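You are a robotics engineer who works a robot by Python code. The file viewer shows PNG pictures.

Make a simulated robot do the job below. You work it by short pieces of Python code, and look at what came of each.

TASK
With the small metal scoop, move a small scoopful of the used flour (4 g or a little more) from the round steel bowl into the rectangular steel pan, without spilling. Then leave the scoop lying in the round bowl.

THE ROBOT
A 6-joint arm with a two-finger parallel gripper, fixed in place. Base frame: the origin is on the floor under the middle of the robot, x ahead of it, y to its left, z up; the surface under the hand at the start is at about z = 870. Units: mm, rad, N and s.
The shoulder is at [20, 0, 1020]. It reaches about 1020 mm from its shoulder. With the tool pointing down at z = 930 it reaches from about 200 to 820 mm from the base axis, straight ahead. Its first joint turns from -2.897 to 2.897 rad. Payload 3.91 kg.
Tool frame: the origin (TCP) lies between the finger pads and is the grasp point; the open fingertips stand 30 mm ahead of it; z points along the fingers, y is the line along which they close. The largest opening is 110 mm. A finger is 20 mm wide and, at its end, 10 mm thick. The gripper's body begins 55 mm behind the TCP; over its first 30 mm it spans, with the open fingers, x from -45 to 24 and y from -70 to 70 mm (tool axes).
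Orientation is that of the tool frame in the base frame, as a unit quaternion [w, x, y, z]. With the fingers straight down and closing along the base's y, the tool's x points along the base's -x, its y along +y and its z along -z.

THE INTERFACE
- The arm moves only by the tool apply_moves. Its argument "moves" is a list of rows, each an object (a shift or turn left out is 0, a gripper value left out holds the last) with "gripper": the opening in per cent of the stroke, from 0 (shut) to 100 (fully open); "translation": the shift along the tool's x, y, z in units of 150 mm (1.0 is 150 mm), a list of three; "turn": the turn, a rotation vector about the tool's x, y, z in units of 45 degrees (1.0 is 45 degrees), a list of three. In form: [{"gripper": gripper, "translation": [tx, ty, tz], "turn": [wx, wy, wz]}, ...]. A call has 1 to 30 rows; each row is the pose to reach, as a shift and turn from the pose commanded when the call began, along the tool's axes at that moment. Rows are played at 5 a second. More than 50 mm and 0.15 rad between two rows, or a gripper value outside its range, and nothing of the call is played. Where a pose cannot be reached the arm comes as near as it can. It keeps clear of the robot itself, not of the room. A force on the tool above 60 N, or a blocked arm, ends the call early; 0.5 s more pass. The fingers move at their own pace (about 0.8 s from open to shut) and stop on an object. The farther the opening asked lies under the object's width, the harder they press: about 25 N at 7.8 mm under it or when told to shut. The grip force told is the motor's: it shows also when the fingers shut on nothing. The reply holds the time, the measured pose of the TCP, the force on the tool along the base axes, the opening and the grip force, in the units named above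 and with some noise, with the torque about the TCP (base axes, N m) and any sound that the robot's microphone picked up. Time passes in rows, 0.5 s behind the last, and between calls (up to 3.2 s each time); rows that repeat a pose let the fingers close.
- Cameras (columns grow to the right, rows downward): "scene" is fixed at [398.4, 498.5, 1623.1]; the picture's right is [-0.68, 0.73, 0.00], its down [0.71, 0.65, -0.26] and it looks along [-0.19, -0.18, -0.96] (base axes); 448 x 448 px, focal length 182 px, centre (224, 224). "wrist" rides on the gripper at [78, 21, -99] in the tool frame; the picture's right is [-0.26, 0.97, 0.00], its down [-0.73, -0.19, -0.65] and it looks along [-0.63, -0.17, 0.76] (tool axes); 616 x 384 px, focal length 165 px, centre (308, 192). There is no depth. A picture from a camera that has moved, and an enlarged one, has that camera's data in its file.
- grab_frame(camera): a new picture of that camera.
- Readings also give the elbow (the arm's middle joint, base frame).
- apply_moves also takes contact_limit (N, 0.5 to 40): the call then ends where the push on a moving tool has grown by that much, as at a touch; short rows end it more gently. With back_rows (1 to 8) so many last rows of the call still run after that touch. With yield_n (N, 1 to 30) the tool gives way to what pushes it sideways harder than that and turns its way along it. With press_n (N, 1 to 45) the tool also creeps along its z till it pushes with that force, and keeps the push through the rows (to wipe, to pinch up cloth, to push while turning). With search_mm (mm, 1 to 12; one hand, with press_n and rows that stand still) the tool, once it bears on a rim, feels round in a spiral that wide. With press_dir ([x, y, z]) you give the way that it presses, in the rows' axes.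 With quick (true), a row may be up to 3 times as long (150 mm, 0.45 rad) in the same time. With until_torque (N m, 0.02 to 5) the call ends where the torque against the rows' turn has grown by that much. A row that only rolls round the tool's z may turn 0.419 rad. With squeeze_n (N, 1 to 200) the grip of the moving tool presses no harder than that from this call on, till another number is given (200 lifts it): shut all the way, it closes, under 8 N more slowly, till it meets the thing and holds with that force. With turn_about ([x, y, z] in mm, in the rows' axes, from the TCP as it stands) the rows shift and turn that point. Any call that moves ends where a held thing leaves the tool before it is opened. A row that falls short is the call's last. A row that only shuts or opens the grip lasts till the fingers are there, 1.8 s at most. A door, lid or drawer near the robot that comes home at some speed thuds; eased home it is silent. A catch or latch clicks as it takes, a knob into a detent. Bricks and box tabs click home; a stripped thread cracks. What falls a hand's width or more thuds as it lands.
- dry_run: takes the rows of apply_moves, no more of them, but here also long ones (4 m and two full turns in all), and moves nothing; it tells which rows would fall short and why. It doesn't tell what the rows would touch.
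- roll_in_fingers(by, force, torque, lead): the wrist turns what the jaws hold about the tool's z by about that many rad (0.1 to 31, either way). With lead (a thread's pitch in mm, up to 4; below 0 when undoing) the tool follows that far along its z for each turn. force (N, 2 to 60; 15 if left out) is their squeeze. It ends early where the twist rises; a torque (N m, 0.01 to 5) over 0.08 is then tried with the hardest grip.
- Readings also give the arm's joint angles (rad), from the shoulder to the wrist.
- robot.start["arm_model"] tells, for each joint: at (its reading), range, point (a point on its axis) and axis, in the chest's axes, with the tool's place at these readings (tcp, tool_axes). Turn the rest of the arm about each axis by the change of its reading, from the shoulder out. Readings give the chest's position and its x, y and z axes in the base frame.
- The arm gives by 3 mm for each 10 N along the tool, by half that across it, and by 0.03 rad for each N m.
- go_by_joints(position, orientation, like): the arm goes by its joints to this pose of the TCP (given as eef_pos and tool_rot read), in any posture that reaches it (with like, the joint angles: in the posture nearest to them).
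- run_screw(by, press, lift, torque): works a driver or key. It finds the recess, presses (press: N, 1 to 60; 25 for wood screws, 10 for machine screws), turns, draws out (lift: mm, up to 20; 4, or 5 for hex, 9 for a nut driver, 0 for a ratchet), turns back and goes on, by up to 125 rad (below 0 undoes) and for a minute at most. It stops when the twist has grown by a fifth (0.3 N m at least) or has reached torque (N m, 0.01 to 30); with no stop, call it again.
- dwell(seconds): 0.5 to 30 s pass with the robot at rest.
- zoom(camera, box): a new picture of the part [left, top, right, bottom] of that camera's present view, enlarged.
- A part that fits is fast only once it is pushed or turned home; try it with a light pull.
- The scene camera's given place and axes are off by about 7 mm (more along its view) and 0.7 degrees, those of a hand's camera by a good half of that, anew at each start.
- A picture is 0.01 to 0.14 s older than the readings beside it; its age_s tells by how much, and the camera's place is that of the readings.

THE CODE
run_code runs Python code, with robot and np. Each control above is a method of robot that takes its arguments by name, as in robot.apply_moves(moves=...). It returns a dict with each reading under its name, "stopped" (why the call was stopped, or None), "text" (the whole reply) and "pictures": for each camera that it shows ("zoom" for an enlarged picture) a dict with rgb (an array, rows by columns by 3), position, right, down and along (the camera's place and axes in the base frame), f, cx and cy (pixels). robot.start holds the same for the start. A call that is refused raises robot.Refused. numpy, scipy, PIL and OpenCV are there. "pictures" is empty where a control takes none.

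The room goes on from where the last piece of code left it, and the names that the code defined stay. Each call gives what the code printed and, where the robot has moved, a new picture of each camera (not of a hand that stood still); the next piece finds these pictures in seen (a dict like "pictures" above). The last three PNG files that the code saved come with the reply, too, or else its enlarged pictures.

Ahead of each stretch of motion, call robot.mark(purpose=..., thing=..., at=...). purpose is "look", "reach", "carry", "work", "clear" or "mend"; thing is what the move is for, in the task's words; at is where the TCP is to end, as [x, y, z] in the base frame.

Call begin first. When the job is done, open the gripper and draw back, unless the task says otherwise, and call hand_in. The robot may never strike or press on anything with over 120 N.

Request:
begin()

```text
The code runs in /workdir/runs/start0.
clock: 0.0
eef_pos: [180.3, 321.4, 1259.1]
tool_rot: [0.001, 0.0, 1.0, 0.0]
wrist_force: [-0.2, 0.8, -0.9]
torque: [0.0, 0.01, 0.01]
grip_width: 110.2
grasp_force: 0.1
joint angles: [-1.108, -0.026, 0.0, 1.459, 0.0, 1.707, 1.108]
elbow: [1.1, -39.2, 1441.0]
chest position: [-0.5, -0.2, 1020.3]
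chest axes: [[1.0, 0.0004, 0.0], [-0.0004, 1.0, 0.0], [0.0, 0.0, 1.0]]
at 0 s; pictures: scene, wrist
```

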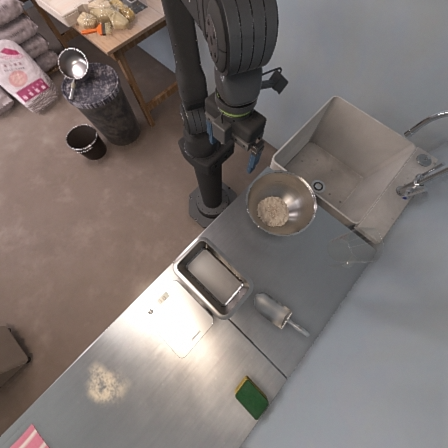

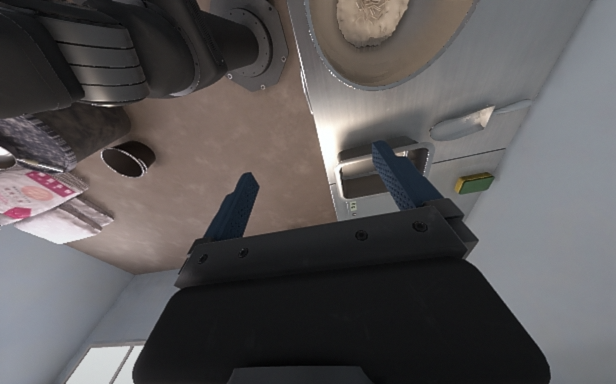

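```python
print(robot.start.keys())
for k,v in robot.start['pictures'].items():
    print(k,{a:b for a,b in v.items() if a!='rgb'})
print(robot.start['arm_model'])
z1=robot.zoom(camera='scene',box=[235,275,325,355])
z2=robot.zoom(camera='scene',box=[235,160,330,250])
z3=robot.zoom(camera='scene',box=[140,230,270,360])
print({a:b for a,b in z1['pictures']['zoom'].items() if a!='rgb'}, z1['pictures']['zoom']['rgb'].shape)
```

```text
dict_keys(['stopped', 'text', 'clock', 'eef_pos', 'tool_rot', 'wrist_force', 'torque', 'grip_width', 'grasp_force', 'joint angles', 'elbow', 'chest position', 'chest axes', 'pictures', 'arm_model'])
scene {'position': array([ 398.4,  498.5, 1623.1]), 'right': array([-0.6781,  0.7349,  0.    ]), 'down': array([ 0.7091,  0.6542, -0.2631]), 'along': array([-0.1933, -0.1784, -0.9648]), 'f': 182.5, 'cx': 224.0, 'cy': 224.0, 'age_s': 0.083}
wrist {'position': array([ 101.1,  341.8, 1359.3]), 'right': array([2.575e-01, 9.662e-01, 1.000e-04]), 'down': array([ 0.7288, -0.1943,  0.6565]), 'along': array([ 0.6345, -0.169 , -0.7542]), 'f': 164.7, 'cx': 308.0, 'cy': 192.0, 'age_s': 0.027}
{'at': [-1.10794, -0.0267, 0.0, 1.45962, -0.0007, 1.7078, 1.10759], 'range': [[-2.86234, 2.86234], [-1.46608, 2.05949], [0.0, 0.0], [0.03491, 2.6529], [-2.86234, 2.86234], [-2.00713, 2.00713], [-3.00197, 3.00197]], 'point': [[20.0, 0.0, -170.0], [20.0, 0.0, 0.0], [18.5, -3.0, 126.0], [1.6, -36.9, 419.0], [60.0, 80.3, 406.9], [180.3, 321.3, 444.3], [180.4, 321.4, 374.3]], 'axis': [[0.0, 0.0, -1.0], [-0.8948, 0.4465, 0.0], [0.0, 0.0, 0.0], [-0.8948, 0.4465, 0.0], [0.4423, 0.8863, 0.1375], [-0.8947, 0.4466, -0.0007], [0.0011, 0.0006, -1.0]], 'slides': [False, False, False, False, False, False, False], 'tcp': [180.6, 321.4, 239.3], 'tool_axes': [[-1.0, -0.0002, -0.0011], [-0.0002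, 1.0, 0.0006], [0.0011, 0.0006, -1.0]]}
{'position': array([ 398.4,  498.5, 1623.1]), 'right': array([-0.6781,  0.7349,  0.    ]), 'down': array([ 0.7091,  0.6542, -0.2631]), 'along': array([-0.1933, -0.1784, -0.9648]), 'f': 908.3, 'cx': -54.8, 'cy': -229.0, 'age_s': 0.083} (448, 448, 3)
at 0 s; pictures: 002_zoom.png, 003_zoom.png, 004_zoom.png
```

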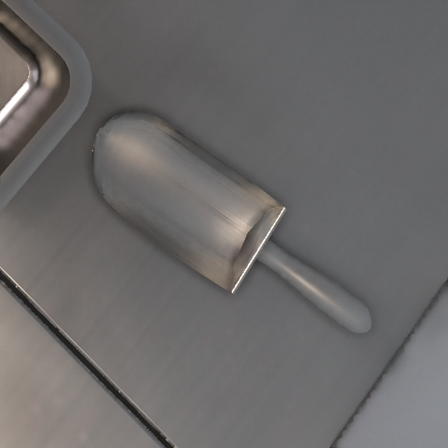

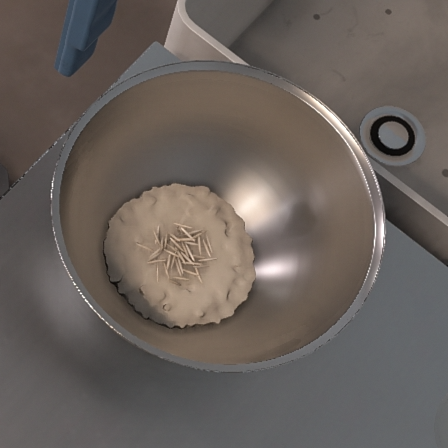

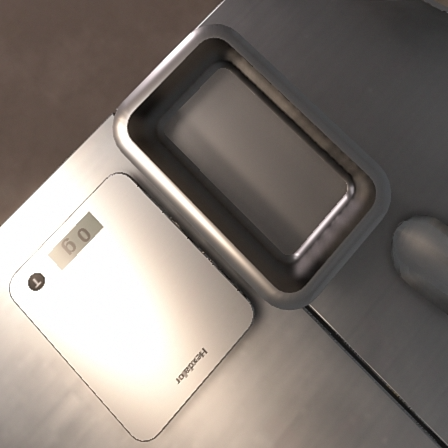

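```python
S_scoop=z1['pictures']['zoom'];S_bowl=z2['pictures']['zoom'];S_pan=z3['pictures']['zoom']
w1=robot.zoom(camera='wrist',box=[420,80,540,160])['pictures']['zoom']
w2=robot.zoom(camera='wrist',box=[295,0,485,110])['pictures']['zoom']
w3=robot.zoom(camera='wrist',box=[320,125,450,215])['pictures']['zoom']
print(w1['rgb'].shape,w2['rgb'].shape,w3['rgb'].shape)
```

```text
(384, 616, 3) (384, 616, 3) (384, 616, 3)
at 0 s; pictures: 005_zoom.png, 006_zoom.png, 007_zoom.png
```

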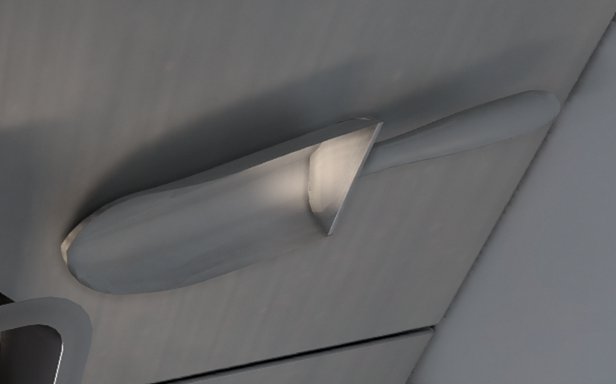

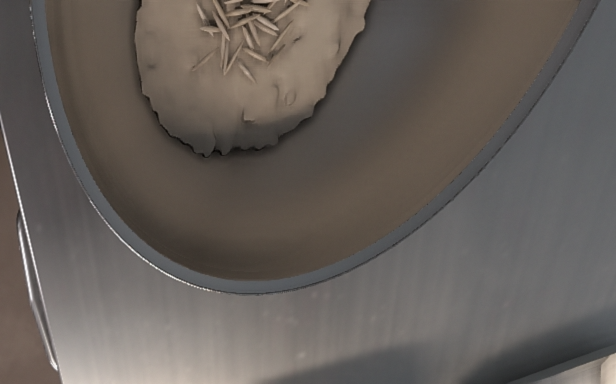

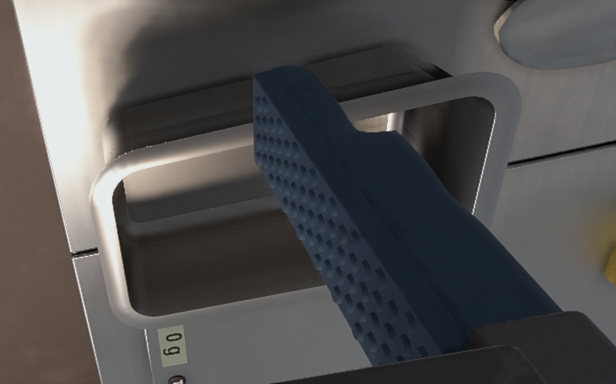

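```python
from scipy.spatial.transform import Rotation as Rot
from scipy.optimize import least_squares
from PIL import Image, ImageDraw
np.set_printoptions(precision=2,suppress=True,linewidth=150)
def ray(p,u,v):
    d=p['along']+p['right']*(u-p['cx'])/p['f']+p['down']*(v-p['cy'])/p['f']
    return np.array(p['position'],float),d/np.linalg.norm(d)
def onz(p,u,v,z):
    o,d=ray(p,u,v);return o+d*(z-o[2])/d[2]
def proj(p,X):
    d=np.array(X,float)-p['position']
    a=d@p['along']
    return np.stack([p['cx']+p['f']*(d@p['right'])/a,p['cy']+p['f']*(d@p['down'])/a],-1)
def tri(*obs):
    A=np.zeros((3,3));b=np.zeros(3);rs=[ray(*o) for o in obs]
    for o,d in rs:
        M=np.eye(3)-np.outer(d,d);A+=M;b+=M@o
    X=np.linalg.solve(A,b)
    return X,[round(float(np.linalg.norm(np.cross(X-o,d))),1) for o,d in rs]
print('corner1',tri((S_scoop,285,208),(w1,383,122)))
print('corner2',tri((S_scoop,233,293),(w1,331,235)))
print('hend',tri((S_scoop,369,326),(w1,560,104)))
print('hstart',tri((S_scoop,264,252),(w1,366,160)))
print('tip',tri((S_scoop,102,129),(w1,61,251)))
print('counter seam/wall',tri((robot.start['pictures']['scene'],287,378),(w1,436,327)))
for uv in [(233,293),(285,208),(369,326),(102,129)]:
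    print(onz(S_scoop,*uv,870),onz(S_scoop,*uv,900))
rimS=[(203,61),(130,79),(75,128),(51,205),(70,277),(130,342),(225,373),(310,352),(366,294),(385,225),(365,152),(325,105),(265,71)]
rimW=[(30,0),(43,90),(78,185),(130,249),(190,284),(245,294),(330,280),(420,231),(500,157),(560,80),(606,0)]
def res(q,sets):
    r=[]
    for p,pts in sets:
        for uv in pts:
            X=onz(p,*uv,q[2]);r.append(np.hypot(X[0]-q[0],X[1]-q[1])-q[3])
    return r
s=least_squares(res,[100,450,980,130],args=([(S_bowl,rimS),(w2,rimW)],));print(s.x,np.abs(s.fun).max())
print('bit',tri((S_bowl,167,308),(w2,291,97)))
```

```text
corner1 (array([327.97, 770.76, 902.31]), [0.8, 0.8])
corner2 (array([397.5 , 782.52, 888.31]), [0.8, 0.8])
hend (array([347.64, 866.37, 891.88]), [1.6, 1.6])
hstart (array([358.91, 786.63, 882.82]), [3.1, 3.1])
tip (array([377.07, 643.49, 868.61]), [0.8, 0.8])
counter seam/wall (array([507.22, 904.86, 858.1 ]), [2.3, 2.3])
[397.97 788.96 870.  ] [397.99 777.39 900.  ]
[325.38 782.3  870.  ] [328.29 770.99 900.  ]
[347.28 876.02 870.  ] [349.31 860.98 900.  ]
[376.64 643.91 870.  ] [377.51 638.12 900.  ]
[ 66.87 479.31 994.71 130.24] 2.00323010217474
bit (array([113.96, 501.98, 883.99]), [0.2, 0.2])
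at 0 s; pictures: none, as the robot has not moved
```

```python
S_hand=robot.zoom(camera='scene',box=[185,55,305,175])['pictures']['zoom']
S_glass=robot.zoom(camera='scene',box=[305,205,395,295])['pictures']['zoom']
S_sc2=robot.zoom(camera='scene',box=[248,282,314,348])['pictures']['zoom']
print(robot.start['wrist_force'],robot.start['torque'],robot.start['eef_pos'],robot.start['tool_rot'])
print([m for m in dir(robot) if not m.startswith('_')])
```

```text
[-0.2, 0.8, -0.9] [0.0, 0.01, 0.01] [180.3, 321.4, 1259.1] [0.001, 0.0, 1.0, 0.0]
['Refused', 'start']
at 0 s; pictures: 008_zoom.png, 009_zoom.png, 010_zoom.png
```

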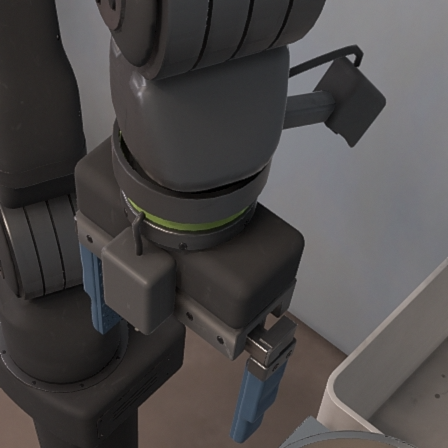

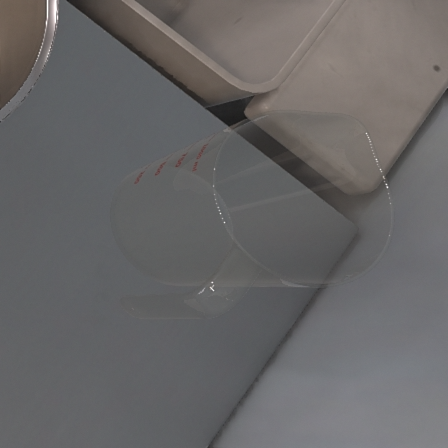

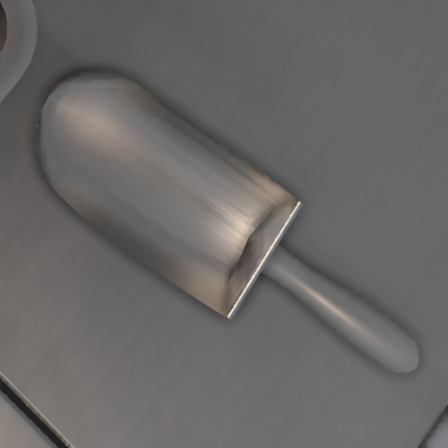

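```python
print('jug base',onz(S_glass,180,220,870),'top',onz(S_glass,303,200,1020), 'counter corner',onz(S_glass,358,230,870),onz(S_glass,210,447,870),onz(S_scoop,447,282,870),onz(S_scoop,333,447,870))
for uv in [(205,24),(113,120),(392,190),(300,308),(232,30),(385,168),(272,305),(118,145)]:
    print(uv,onz(S_pan,*uv,930),onz(S_pan,*uv,970))
for uv in [(91,200),(135,326),(480,71),(521,100),(130,152),(495,232)]:
    print(uv,onz(w3,*uv,930),onz(w3,*uv,970))
print('pan bottom',[onz(S_pan,*uv,872) for uv in [(225,66),(165,130),(295,258),(352,192)]])
am=robot.start['arm_model']
def fk(q,full=False):
    R=np.eye(3);t=np.zeros(3);pts=[]
    for i in range(7):
        ax=np.array(am['axis'][i]);p=np.array(am['point'][i])
        pts.append(R@p+t+[0,0,1020])
        if np.linalg.norm(ax)<.5: continue
        Ri=Rot.from_rotvec(ax/np.linalg.norm(ax)*(q[i]-am['at'][i])).as_matrix()
        t=t+R@(p-Ri@p);R=R@Ri
    P=R@np.array(am['tcp'])+t+[0,0,1020];RR=R@np.array(am['tool_axes']).T
    return (P,RR,pts) if full else (P,RR)
def q2R(q): return Rot.from_quat([q[1],q[2],q[3],q[0]]).as_matrix()
P0=np.array(robot.start['eef_pos']);R0=q2R(robot.start['tool_rot'])
def row(P,R,Pc,Rc,g=None):
    r={'translation':list(map(float,Rc.T@(np.array(P)-Pc)/150)),'turn':list(map(float,Rot.from_matrix(Rc.T@R).as_rotvec()/(np.pi/4)))}
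    if g is not None:r['gripper']=float(g)
    return r
a0=np.array([0.13,-0.9915,0]);up=np.array([0,0,1.])
def graspR(lean,roll=0,a=a0):
    x=a;z=-up;y=np.cross(z,x)
    R=np.stack([x,y,z],1)
    return Rot.from_rotvec(a*np.radians(roll)).as_matrix()@R@Rot.from_rotvec([0,-np.radians(lean),0]).as_matrix()
print(graspR(20,10))
for lean,roll in [(0,0),(15,0),(20,0),(25,0),(30,0),(15,10),(20,10)]:
    R=graspR(lean,roll);G=np.array([353,825,893.]);P=G-R[:,2]*12
    print(lean,roll,robot.dry_run(moves=[row(P,R,P0,R0)])['text'])
```

```text
jug base [ -0.89 787.2  870.  ] top [  11.67  782.62 1020.  ] counter corner [-93.56 899.8  870.  ] [133.   901.95 870.  ] [284.03 901.61 870.  ] [427.55 902.27 870.  ]
(205, 24) [361.92 335.95 930.  ] [364.02 345.33 970.  ]
(113, 120) [503.82 337.15 930.  ] [497.74 346.47 970.  ]
(392, 190) [354.81 604.22 930.  ] [357.32 598.12 970.  ]
(300, 308) [502.81 609.07 930.  ] [496.78 602.69 970.  ]
(232, 30) [346.3  362.94 930.  ] [349.31 370.76 970.  ]
(385, 168) [342.96 584.52 930.  ] [346.16 579.55 970.  ]
(272, 305) [519.8  586.63 930.  ] [512.8  581.54 970.  ]
(118, 145) [518.04 360.14 930.  ] [511.13 368.12 970.  ]
(91, 200) [402.73 345.93 930.  ] [374.63 345.55 970.  ]
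(135, 326) [540.19 361.98 930.  ] [499.27 360.1  970.  ]
(480, 71) [368.62 601.88 930.  ] [343.69 577.65 970.  ]
(521, 100) [397.3  631.85 930.  ] [369.7  604.83 970.  ]
(130, 152) [370.02 378.38 930.  ] [344.97 374.97 970.  ]
(495, 232) [510.66 637.76 930.  ] [472.5  610.18 970.  ]
pan bottom [array([378.91, 375.77, 872.  ]), array([479.44, 376.38, 872.  ]), array([478.32, 580.45, 872.  ]), array([383.55, 581.14, 872.  ])]
[[ 0.18 -0.98  0.12]
 [-0.92 -0.13  0.36]
 [-0.34 -0.17 -0.93]]
0 0 would fall short: row 1 (row 1: joint 3 at its end (1 is at the shoulder); short by 99.0 mm and 0.244 rad; no clear posture reaches the last pose from here)
15 0 would fall short: row 1 (row 1: joint 3 at its end (1 is at the shoulder); short by 34.0 mm and 0.087 rad; no clear posture reaches the last pose from here; it does with the tool turned by [0.419, -0.314, -0.105] rad about the base axes)
20 0 would fall short: row 1 (row 1: joint 3 at its end (1 is at the shoulder); short by 13.0 mm and 0.035 rad; no clear posture reaches the last pose from here; it does with the tool turned by [0.524, 0.07, 0.0] rad about the base axes)
25 0 every row is in reach
30 0 every row is in reach
15 10 would fall short: row 1 (row 1: joint 3 at its end (1 is at the shoulder); short by 10.0 mm and 0.017 rad; no clear posture reaches the last pose from here; it does with the tool turned by [0.506, 0.07, 0.087] rad about the base axes)
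20 10 every row is in reach
at 0 s; pictures: scene, wrist
```

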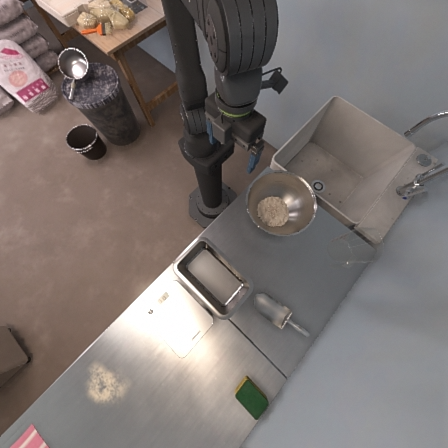

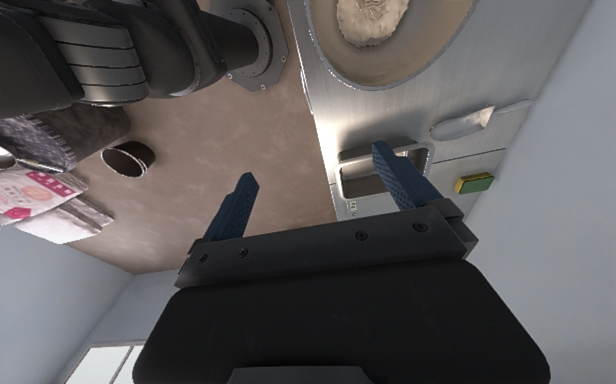

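```python
import time,cv2
def mosaic(cam,box,s=5):
    W,H=(616,384) if cam=='wrist' else (448,448)
    base=robot.grab_frame(camera=cam);p=base['pictures'][cam]
    l,t,r,b=box
    out=np.zeros((int((b-t)*s),int((r-l)*s),3),np.uint8)
    q=dict(p);q['f']=p['f']*s;q['cx']=(p['cx']-l)*s;q['cy']=(p['cy']-t)*s
    tw,th=W/s,H/s
    nx=int(np.ceil((r-l)/(tw-2)));ny=int(np.ceil((b-t)/(th-2)))
    for i in range(nx):
        for j in range(ny):
            x0=min(l+i*(tw-2),W-tw);y0=min(t+j*(th-2),H-th)
            z=robot.zoom(camera=cam,box=[x0,y0,x0+tw,y0+th])['pictures']['zoom']
            k=q['f']/z['f']
            M=np.array([[k,0,q['cx']-k*z['cx']+0.5*k-0.5],[0,k,q['cy']-k*z['cy']+0.5*k-0.5]])
            wimg=cv2.warpAffine(z['rgb'],M,out.shape[1::-1],flags=cv2.INTER_CUBIC,borderMode=cv2.BORDER_REPLICATE)
            m=cv2.warpAffine(np.ones(z['rgb'].shape[:2],np.uint8),M,out.shape[1::-1],flags=cv2.INTER_NEAREST)>0
            out[m]=wimg[m]
    q['rgb']=out;q['cam']=cam
    return q
def save(p,name,k=1,gain=1):
    im=Image.fromarray(np.clip(p['rgb']*float(gain),0,255).astype(np.uint8))
    if k!=1: im=im.resize((int(im.width*k),int(im.height*k)),Image.BICUBIC)
    im.save(name+'.png')
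t=time.time()
S_fl=robot.zoom(camera='scene',box=[253,192,293,232])['pictures']['zoom'];save(S_fl,'S_fl',2)
print(time.time()-t)
A=mosaic('wrist',[290,0,540,225],5);save(A,'A')
print(time.time()-t)
print(robot.grab_frame(camera='wrist')['text'])
```

```text
0.6833233833312988
6.576128959655762
taken
at 0 s; pictures: S_fl.png, A.png
```

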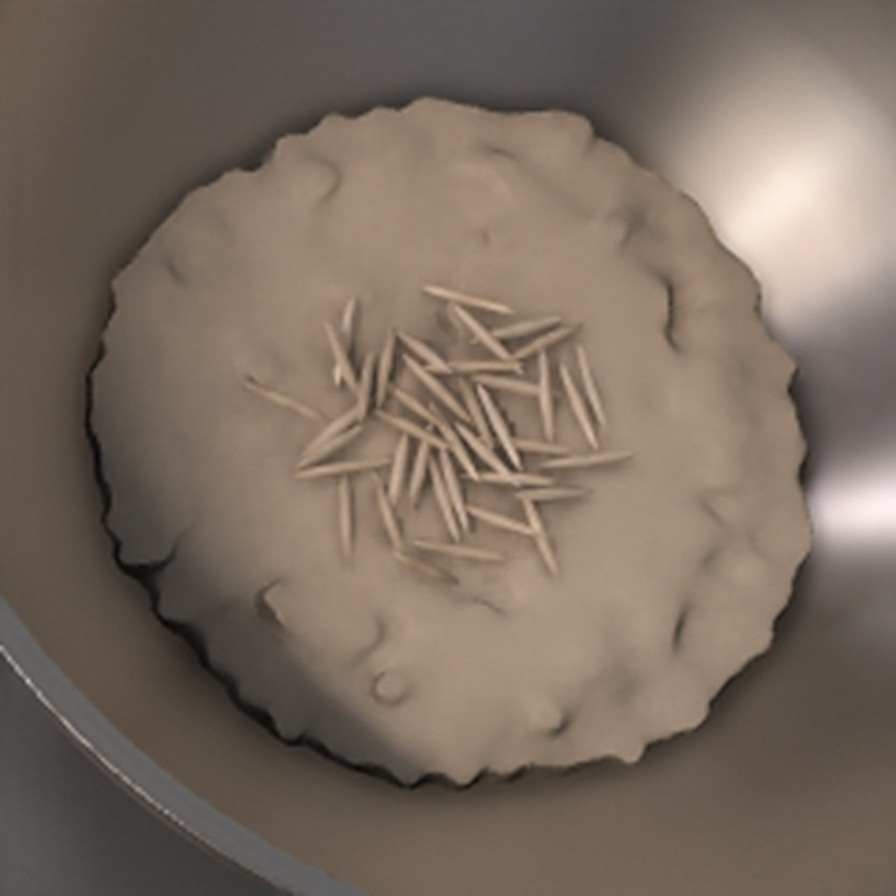

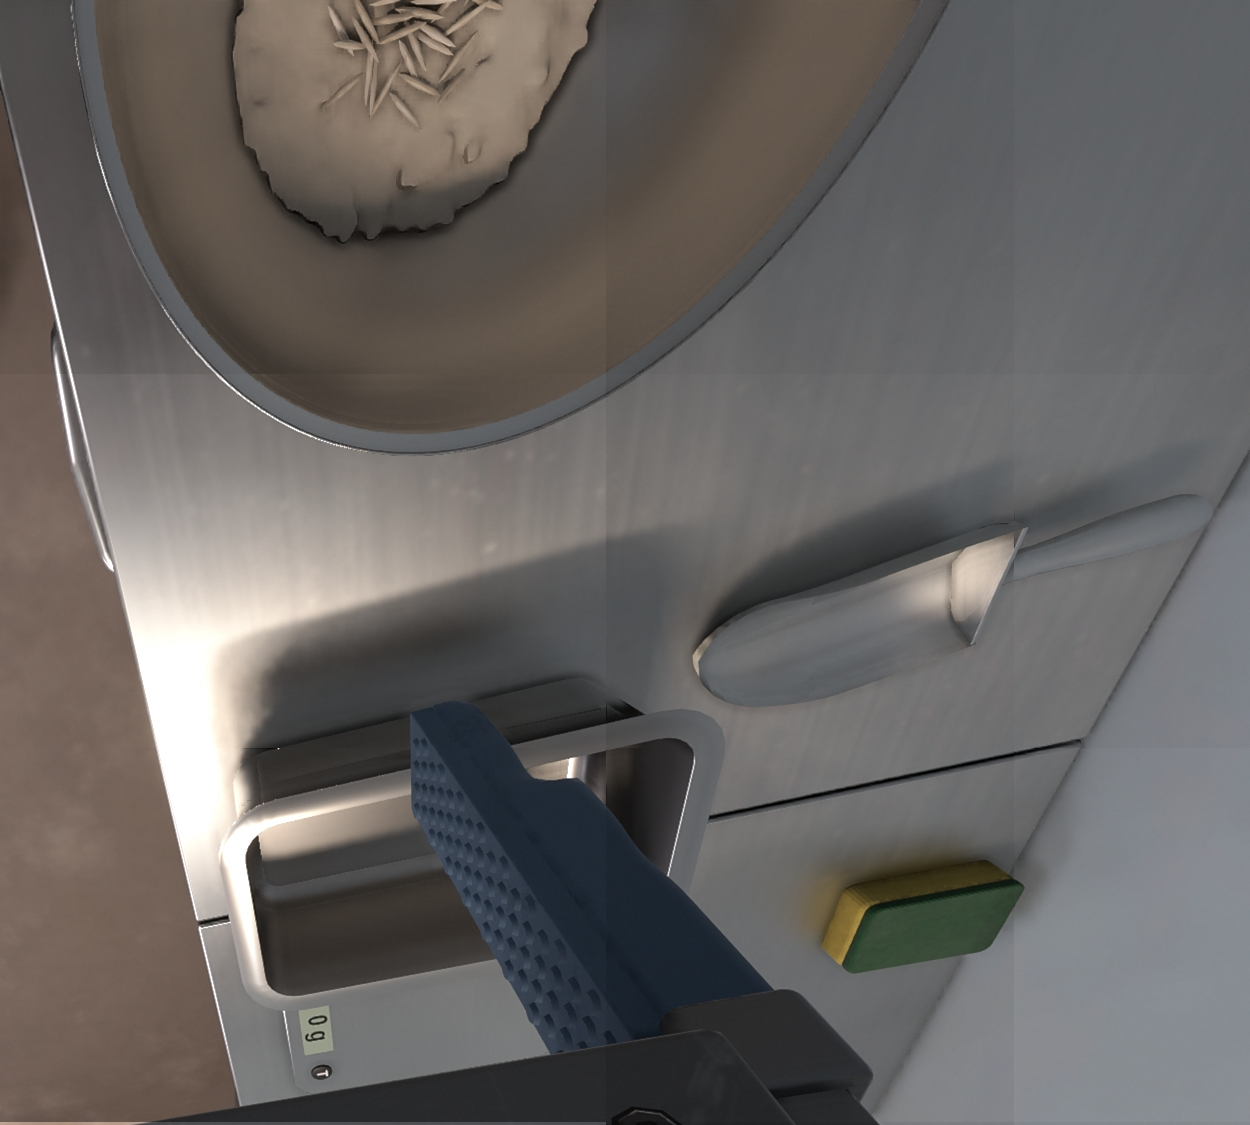

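```python
for s_,a_ in [((246,378),(324,110)),((297,470),(371,113)),((346,560),(417,125)),((388,686),(472,153)),((265,598),(402,185)),((125,565),(342,240)),((353,298),(331,7))]:
    print(tri((S_fl,s_[0]/2,s_[1]/2),(A,*a_)))
F=mosaic('wrist',[200,125,440,255],5)
im=Image.fromarray(np.clip(F['rgb']*1.6,0,255).astype(np.uint8));d=ImageDraw.Draw(im)
for sy in(-1,1):
    for sx in(-1,1):
        u,v=proj(F,P0+R0@np.array([10*sx,55*sy,30]));d.ellipse([u-2,v-2,u+2,v+2],fill='red');print(sx,sy,u,v)
im.save('F.png')
SM=mosaic('scene',[120,150,385,425],5);save(SM,'SM')
```

```text
(array([ 86.35, 442.6 , 888.42]), [0.2, 0.2])
(array([ 92.15, 461.49, 884.23]), [0.2, 0.2])
(array([100.27, 479.47, 884.9 ]), [0.1, 0.1])
(array([114.53, 500.93, 885.88]), [0.1, 0.1])
(array([116.94, 472.99, 886.04]), [0.2, 0.2])
(array([128.25, 448.89, 881.3 ]), [0.4, 0.4])
(array([ 59.45, 447.35, 887.66]), [0.1, 0.1])
-1 -1 294.8562864553095 306.6903680093357
1 -1 247.4418664562458 226.74630967417554
-1 1 851.7881153729156 185.00835294142738
1 1 849.6324214491517 82.8602619936365
at 0 s; pictures: F.png, SM.png
```

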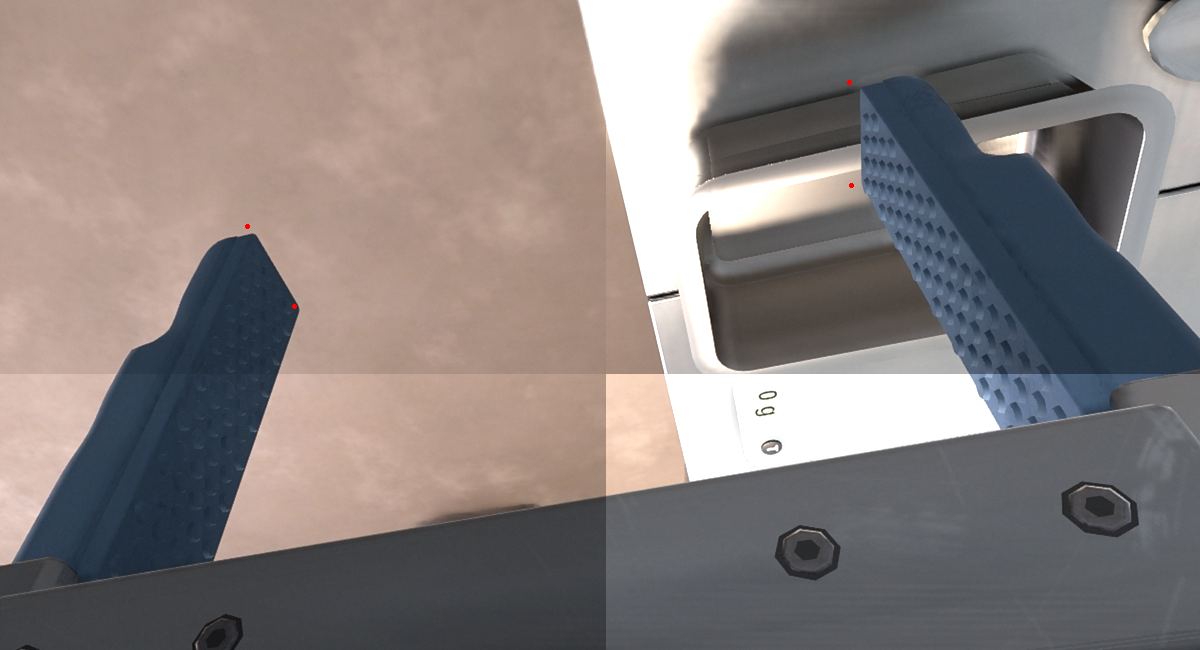

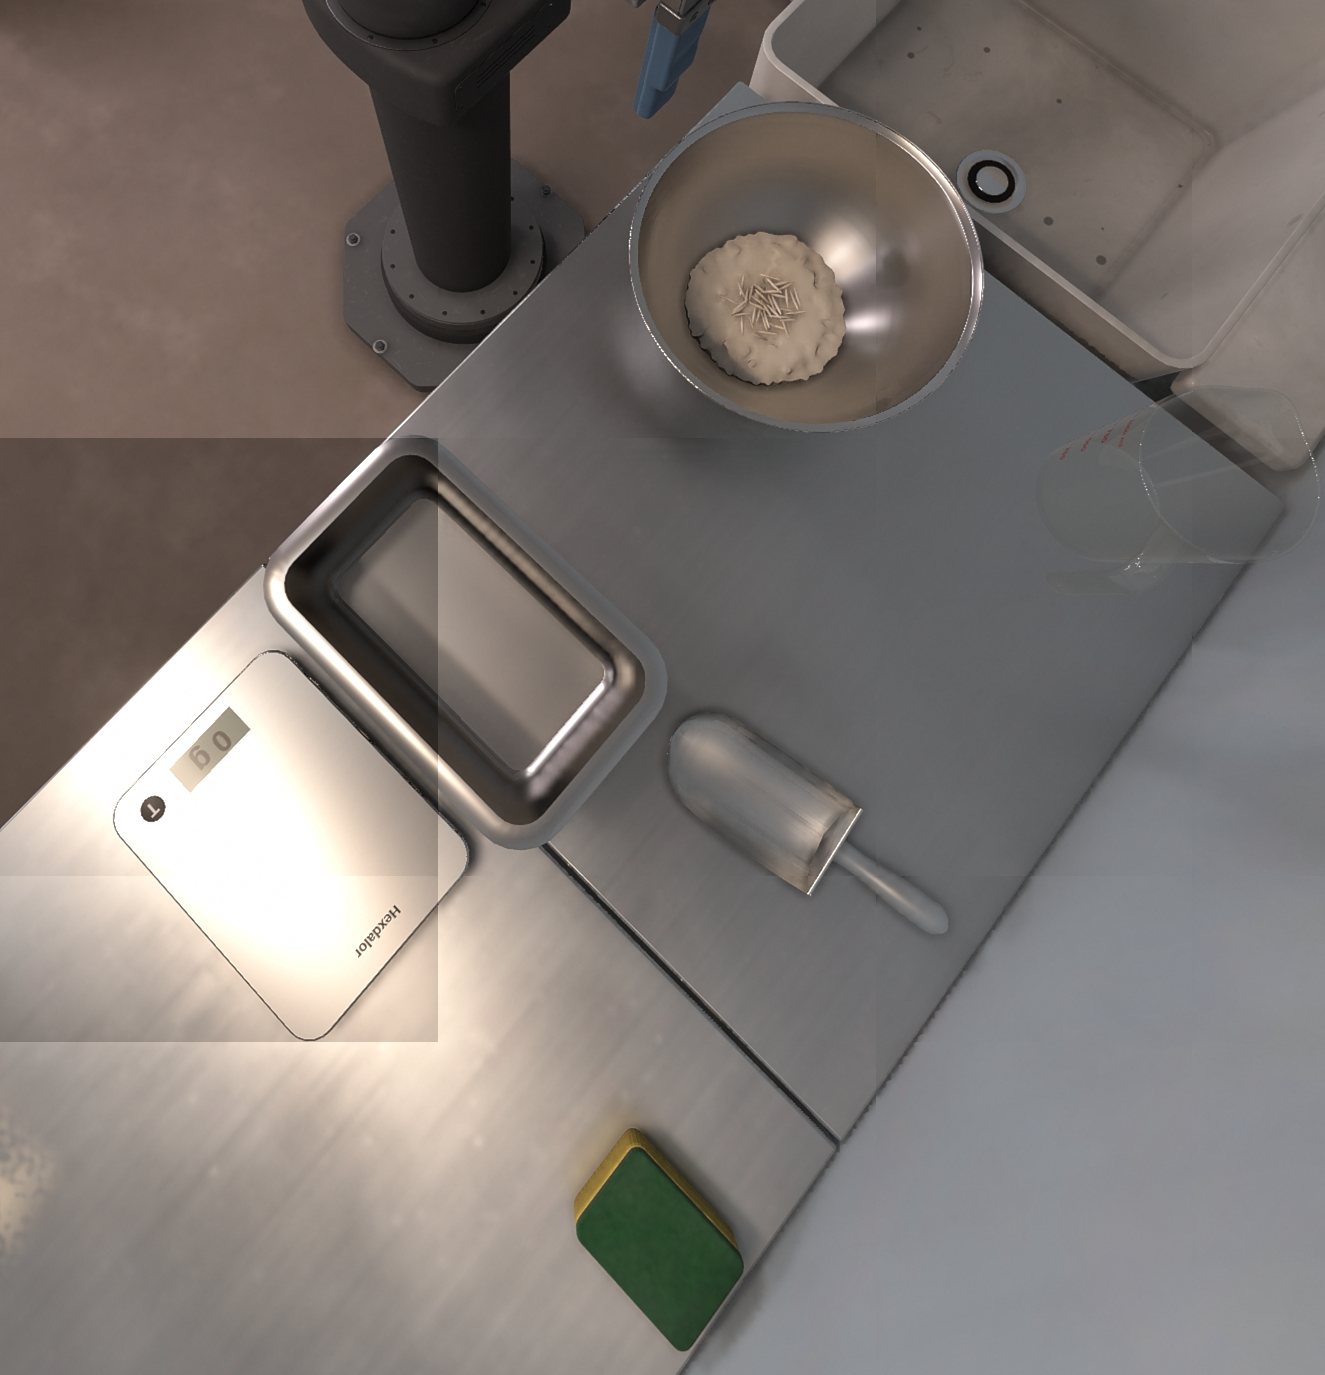

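```python
idx=[0,1,3,4,5,6]
def ik(P,R,q0):
    q0=np.array(q0,float)
    def f(x):
        q=np.zeros(7);q[idx]=x;p,r=fk(q)
        return np.r_[p-P,300*Rot.from_matrix(r@R.T).as_rotvec(),0.3*(x-q0[idx])]
    s=least_squares(f,q0[idx]);q=np.zeros(7);q[idx]=s.x
    return q,np.abs(s.fun[:6]).max()
BC=np.array([67,479.]);
rimpts=np.array([[BC[0]+130*np.cos(t),BC[1]+130*np.sin(t),995] for t in np.linspace(0,6.283,100)])
panpts=np.array([[346,y,970] for y in np.linspace(345,603,30)])
def segd(X,a,b):
    t=np.clip((X-a)@(b-a)/((b-a)@(b-a)),0,1);return np.linalg.norm(X-a-t[:,None]*(b-a),axis=1).min()
for gy in (815,830):
  for lean,roll in [(22,0),(25,0),(28,0),(32,0),(22,10),(25,10)]:
    R=graspR(lean,roll);G=np.array([353-(gy-825)*.13,gy,888.]);P=G-R[:,2]*15
    q,e=ik(P,R,[-1.1,1.2,0,.5,0,1,0]);_,_,pts=fk(q,True)
    print(gy,lean,roll,q,round(e,1),'elbow',pts[3],'fore',pts[4],'wr',pts[5],'clear',round(segd(rimpts,pts[4]-(pts[5]-pts[4])*.5,pts[5])),round(segd(panpts,pts[4],pts[5])))
S_arm=robot.zoom(camera='scene',box=[130,0,330,200])['pictures']['zoom'];save(S_arm,'S_arm',2)
```

```text
815 22 0 [-1.13  1.41  0.    0.14  0.21  1.26 -0.6 ] 0.0 elbow [ 194.5   370.88 1116.2 ] fore [ 249.12  487.15 1088.04] wr [ 364.92  733.17 1091.94] clear 97 126
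815 25 0 [-1.12  1.35  0.    0.27  0.25  1.15 -0.64] 0.0 elbow [ 194.46  364.05 1139.55] fore [ 248.92  477.86 1102.48] wr [ 366.29  722.7  1087.34] clear 116 128
815 28 0 [-1.12  1.31  0.    0.37  0.3   1.06 -0.68] 0.0 elbow [ 194.76  358.13 1155.88] fore [ 249.06  469.58 1112.03] wr [ 367.62  712.49 1082.2 ] clear 128 127
815 32 0 [-1.11  1.27  0.    0.47  0.37  0.96 -0.74] 0.0 elbow [ 195.49  351.23 1171.98] fore [ 249.54  459.59 1120.69] wr [ 369.35  699.31 1074.52] clear 137 121
815 22 10 [-1.17  1.3   0.    0.37  0.06  1.05 -0.59] 0.0 elbow [ 175.37  365.33 1160.18] fore [ 223.92  479.69 1117.06] wr [ 329.81  728.57 1088.82] clear 125 144
815 25 10 [-1.16  1.27  0.    0.45  0.1   0.96 -0.62] 0.0 elbow [ 176.2   359.54 1173.61] fore [ 224.79  471.59 1124.85] wr [ 331.97  718.2  1084.3 ] clear 132 141
830 22 0 [-1.14  1.56  0.   -0.15  0.2   1.4  -0.56] 2.5 elbow [ 194.78  381.29 1056.54] fore [ 249.37  500.58 1047.54] wr [ 361.24  744.55 1091.29] clear 44 108
830 25 0 [-1.13  1.45  0.    0.08  0.24  1.25 -0.6 ] 0.0 elbow [ 194.8   374.44 1100.64] fore [ 249.37  491.52 1076.01] wr [ 364.34  737.7  1087.34] clear 83 119
830 28 0 [-1.13  1.38  0.    0.23  0.29  1.13 -0.64] 0.0 elbow [ 194.68  367.56 1127.94] fore [ 249.01  482.07 1092.92] wr [ 365.68  727.49 1082.2 ] clear 106 122
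830 32 0 [-1.12  1.33  0.    0.36  0.35  1.   -0.71] 0.0 elbow [ 195.14  360.06 1150.16] fore [ 249.2   471.39 1105.69] wr [ 367.4   714.31 1074.52] clear 122 120
830 22 10 [-1.18  1.37  0.    0.23  0.05  1.12 -0.57] 0.0 elbow [ 175.32  375.08 1131.59] fore [ 223.84  492.46 1097.52] wr [ 327.86  743.57 1088.82] clear 105 142
830 25 10 [-1.17  1.33  0.    0.33  0.09  1.02 -0.6 ] 0.0 elbow [ 175.95  368.78 1150.16] fore [ 224.5   483.77 1108.77] wr [ 330.02  733.2  1084.3 ] clear 117 140
at 0 s; pictures: S_arm.png
```

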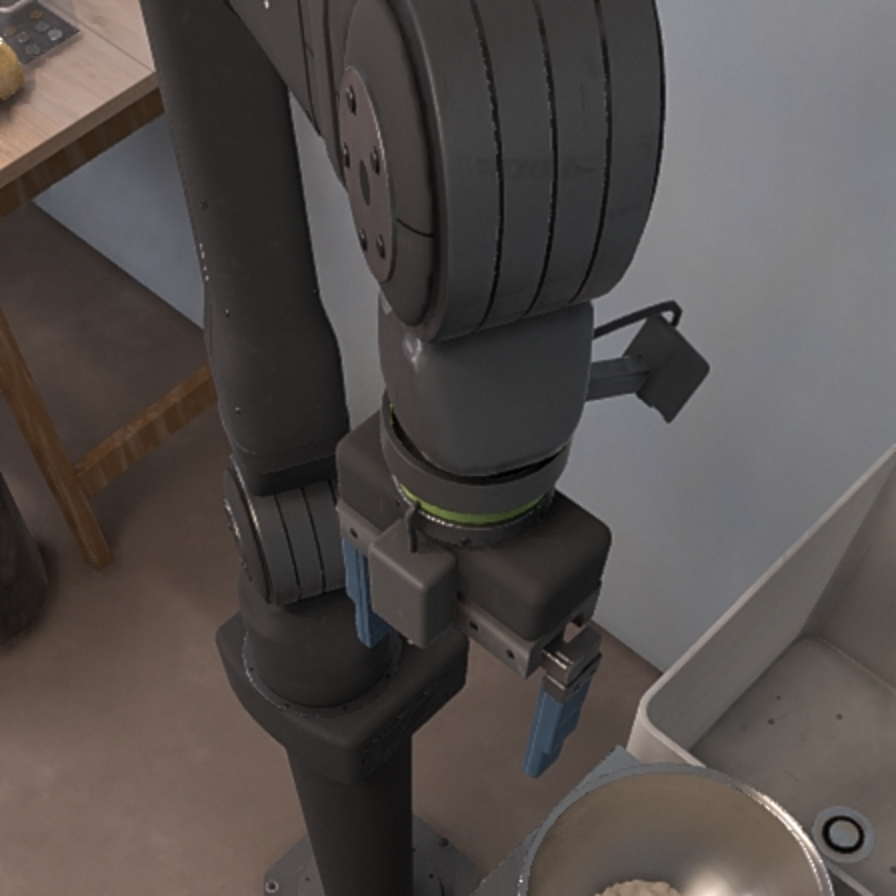

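```python
from scipy.spatial.transform import Slerp
Pc=P0.copy();Rc=R0.copy();last=robot.start
A['P']=P0;A['R']=R0;F['P']=P0;F['R']=R0
def play(poses,gs=None,**kw):
    global Pc,Rc,last
    rows=[row(P,R,Pc,Rc,None if gs is None else gs[i]) for i,(P,R) in enumerate(poses)]
    r=robot.apply_moves(moves=rows,**kw);last=r
    if r['stopped']: Pc=np.array(r['eef_pos']);Rc=q2R(r['tool_rot'])
    else: Pc,Rc=np.array(poses[-1][0],float),poses[-1][1]
    print(r['text'])
    print('err',np.array(r['eef_pos'])-poses[-1][0],np.degrees(Rot.from_matrix(q2R(r['tool_rot'])@poses[-1][1].T).as_rotvec()))
    return r
def line(P1,R1,P2,R2,n=None,step=35,ang=0.12):
    P1=np.array(P1,float);P2=np.array(P2,float)
    a=Rot.from_matrix(R1.T@R2).magnitude()
    if n is None:n=int(np.ceil(max(np.linalg.norm(P2-P1)/step,a/ang,1)))
    sl=Slerp([0,1],Rot.from_matrix([R1,R2]))
    return [(P1+(P2-P1)*t,sl(t).as_matrix()) for t in np.linspace(0,1,n+1)[1:]]
def wshot(box=[0,0,616,260],s=4):
    m=mosaic('wrist',box,s);m['P']=np.array(last['eef_pos']);m['R']=q2R(last['tool_rot']);return m
Rg=graspR(25);Pg=np.array([354,818,888.])-Rg[:,2]*15
robot.mark(purpose='reach',thing='small metal scoop',at=list(map(float,Pg)))
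W1=np.array([222,445,1175.]);RW1=graspR(10)
ps=line(Pc,Rc,W1,RW1,ang=0.14)
r=play(ps,np.linspace(100,50,len(ps)+1)[1:])
B=wshot([0,0,616,260],5);save(B,'B',0.5)
```

```text
clock: 3.1
eef_pos: [222.6, 444.3, 1175.3]
tool_rot: [-0.059, 0.748, -0.658, -0.065]
wrist_force: [0.9, 0.5, 0.4]
torque: [-0.02, 0.02, -0.01]
grip_width: 54.9
grasp_force: 0.1
joint angles: [-1.103, 0.218, 0.0, 1.428, 0.101, 1.351, -0.613]
elbow: [49.1, 52.2, 1436.7]
joints allow a turn about the tool's z of: [3.491, -2.269]
chest position: [-0.5, -0.2, 1020.3]
chest axes: [[1.0, 0.0, 0.0], [0.0, 1.0, 0.0], [0.0, 0.0, 1.0]]
err [ 0.6 -0.7  0.3] [ 0.09 -0.15 -0.16]
at 3 s; pictures: scene, wrist, B.png
```

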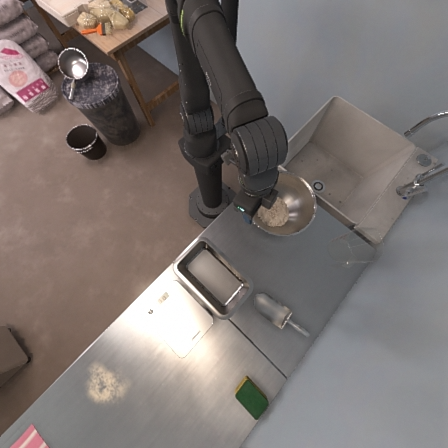

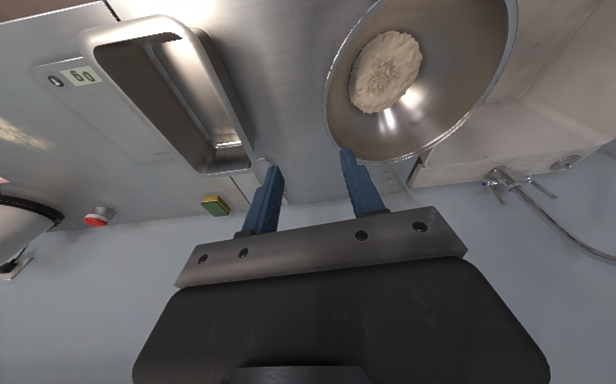

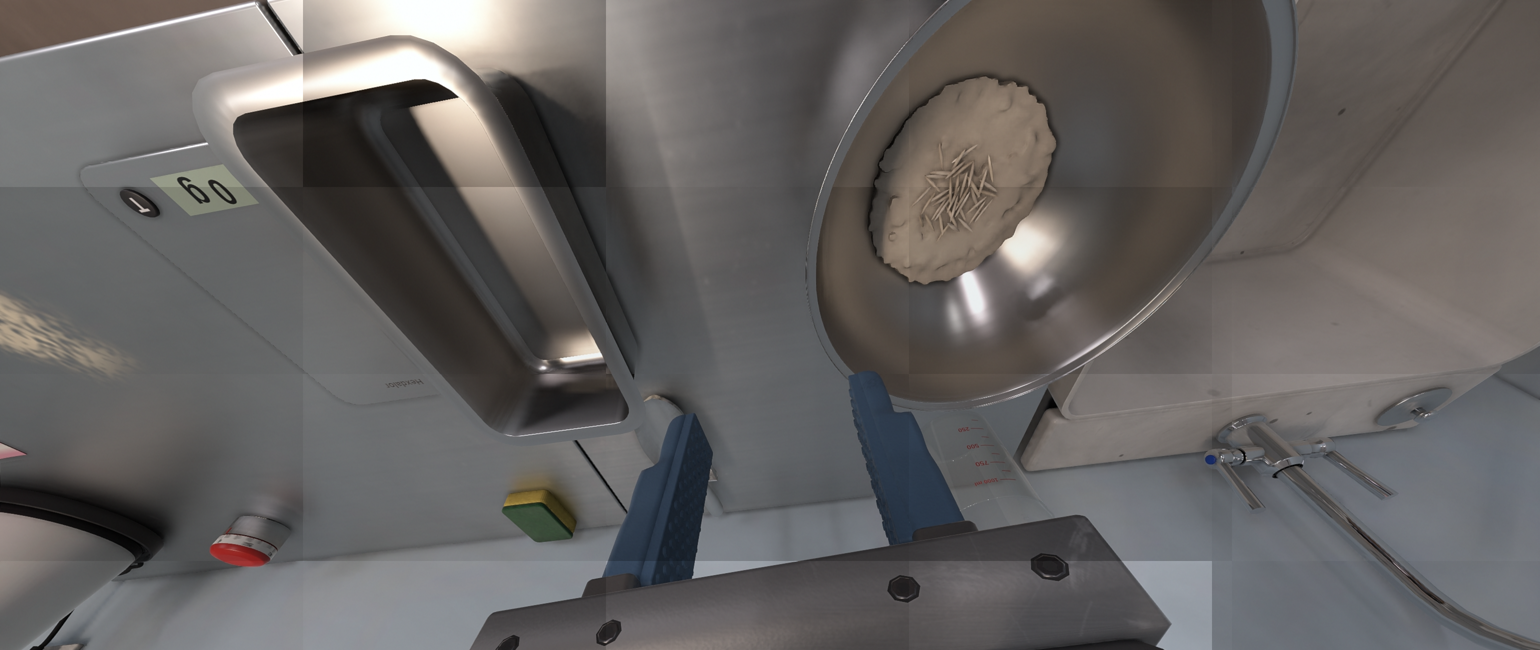

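```python
SB=mosaic('scene',[200,140,330,250],5);SB['P']=B['P'];SB['R']=B['R']
W2=np.array([312,690,1050.]);RW2=graspR(17)
r=play(line(Pc,Rc,W2,RW2,step=42))
C=wshot([0,0,616,260],5);save(C,'C',0.5)
```

```text
clock: 5.0
eef_pos: [309.7, 690.0, 1049.1]
tool_rot: [-0.096, 0.744, -0.651, -0.113]
wrist_force: [0.2, 0.0, 0.4]
torque: [0.02, 0.0, -0.01]
grip_width: 54.9
grasp_force: 0.1
joint angles: [-1.129, 0.871, 0.0, 0.792, 0.171, 1.234, -0.609]
elbow: [149.5, 270.2, 1315.1]
joints allow a turn about the tool's z of: [3.491, -2.269]
chest position: [-0.5, -0.2, 1020.3]
chest axes: [[1.0, 0.0, 0.0], [0.0, 1.0, 0.0], [0.0, 0.0, 1.0]]
err [-2.3  0.  -0.9] [0.03 0.25 0.2 ]
at 5 s; pictures: scene, wrist, C.png
```

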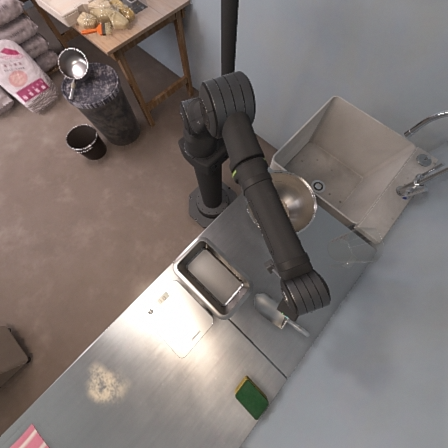

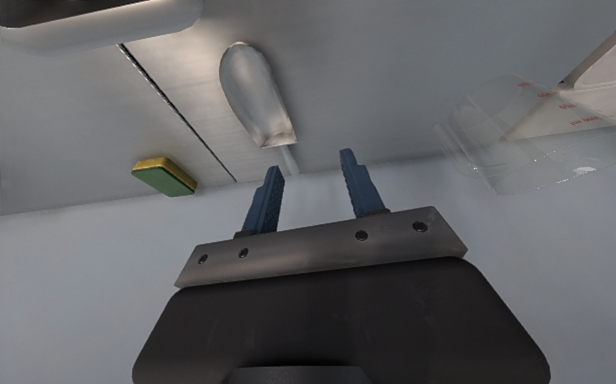

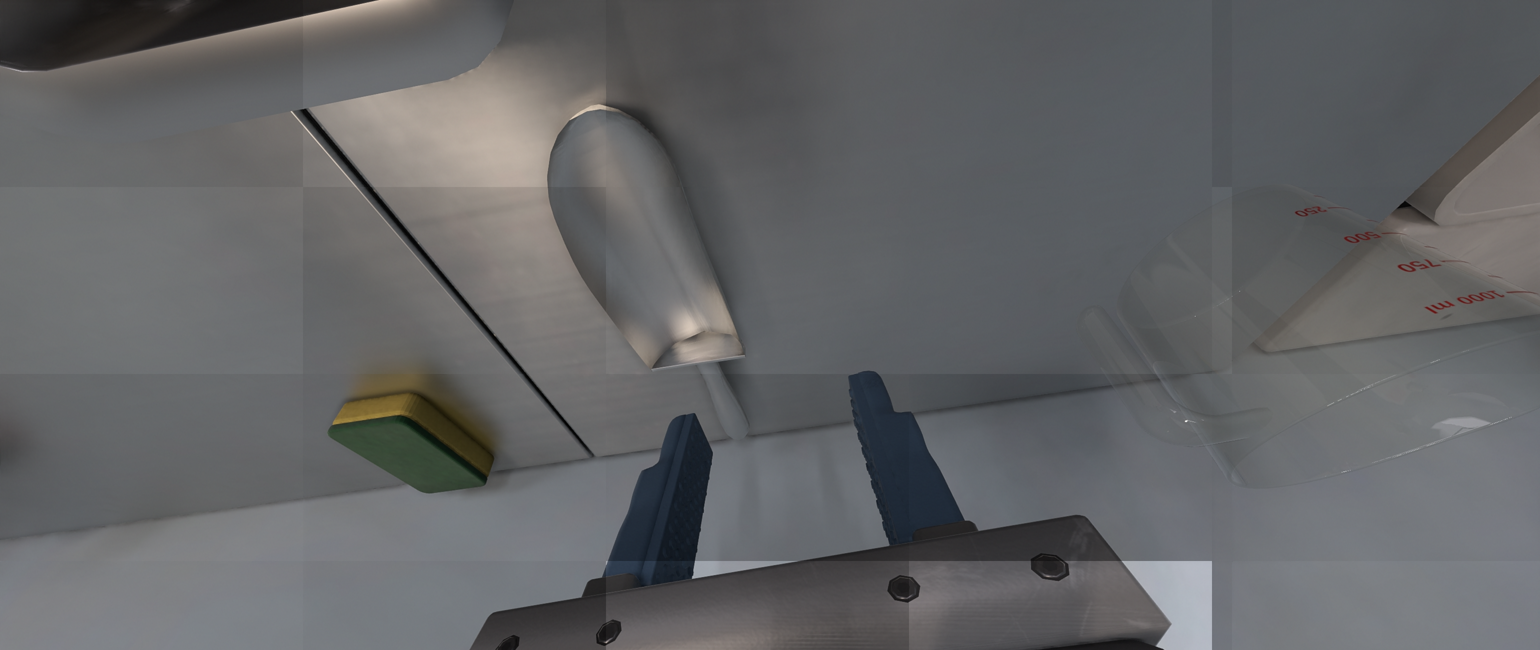

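```python
for i in range(4):
    g=robot.grab_frame(camera='wrist');p=g['pictures']['wrist'];print(g.keys() if i==0 else '',p['position'],p['along']*100)
def crop(p,box,k=1,gain=1,grid=0):
    im=Image.fromarray(np.clip(p['rgb']*float(gain),0,255).astype(np.uint8)).crop(box)
    im=im.resize((int(im.width*k),int(im.height*k)),Image.BICUBIC)
    q=dict(p);q['rgb']=np.array(im);q['f']=p['f']*k;q['cx']=(p['cx']-box[0])*k;q['cy']=(p['cy']-box[1])*k
    return q
Cs=crop(C,(1050,180,1550,930),1.5,1.3);save(Cs,'Cs')
Bf=crop(B,(1700,130,2150,580),2,1.2);save(Bf,'Bf')
Af=crop(A,(200,0,620,280),2,1.2);save(Af,'Af')
for p in (A,B,C):
    print(p['R'].T@(p['position']-p['P']),p['R'].T@p['along']*100,p['R'].T@p['right']*100)
```

```text
dict_keys(['stopped', 'text', 'taken', 'pictures']) [ 301.5  584.1 1124.3] [  5.74  84.19 -53.67]
 [ 301.5  584.1 1124.3] [  5.74  84.19 -53.67]
 [ 301.5  584.1 1124.3] [  5.74  84.19 -53.67]
 [ 301.5  584.1 1124.3] [  5.74  84.19 -53.67]
[  79.     20.4  -100.36] [-63.3  -16.9   75.55] [-25.75  96.62   0.04]
[ 76.38  21.03 -99.75] [-63.36 -16.68  75.55] [-25.65  96.65  -0.16]
[  77.26   22.57 -102.27] [-63.31 -17.15  75.49] [-25.9   96.58   0.22]
at 5 s; pictures: Cs.png, Bf.png, Af.png
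```

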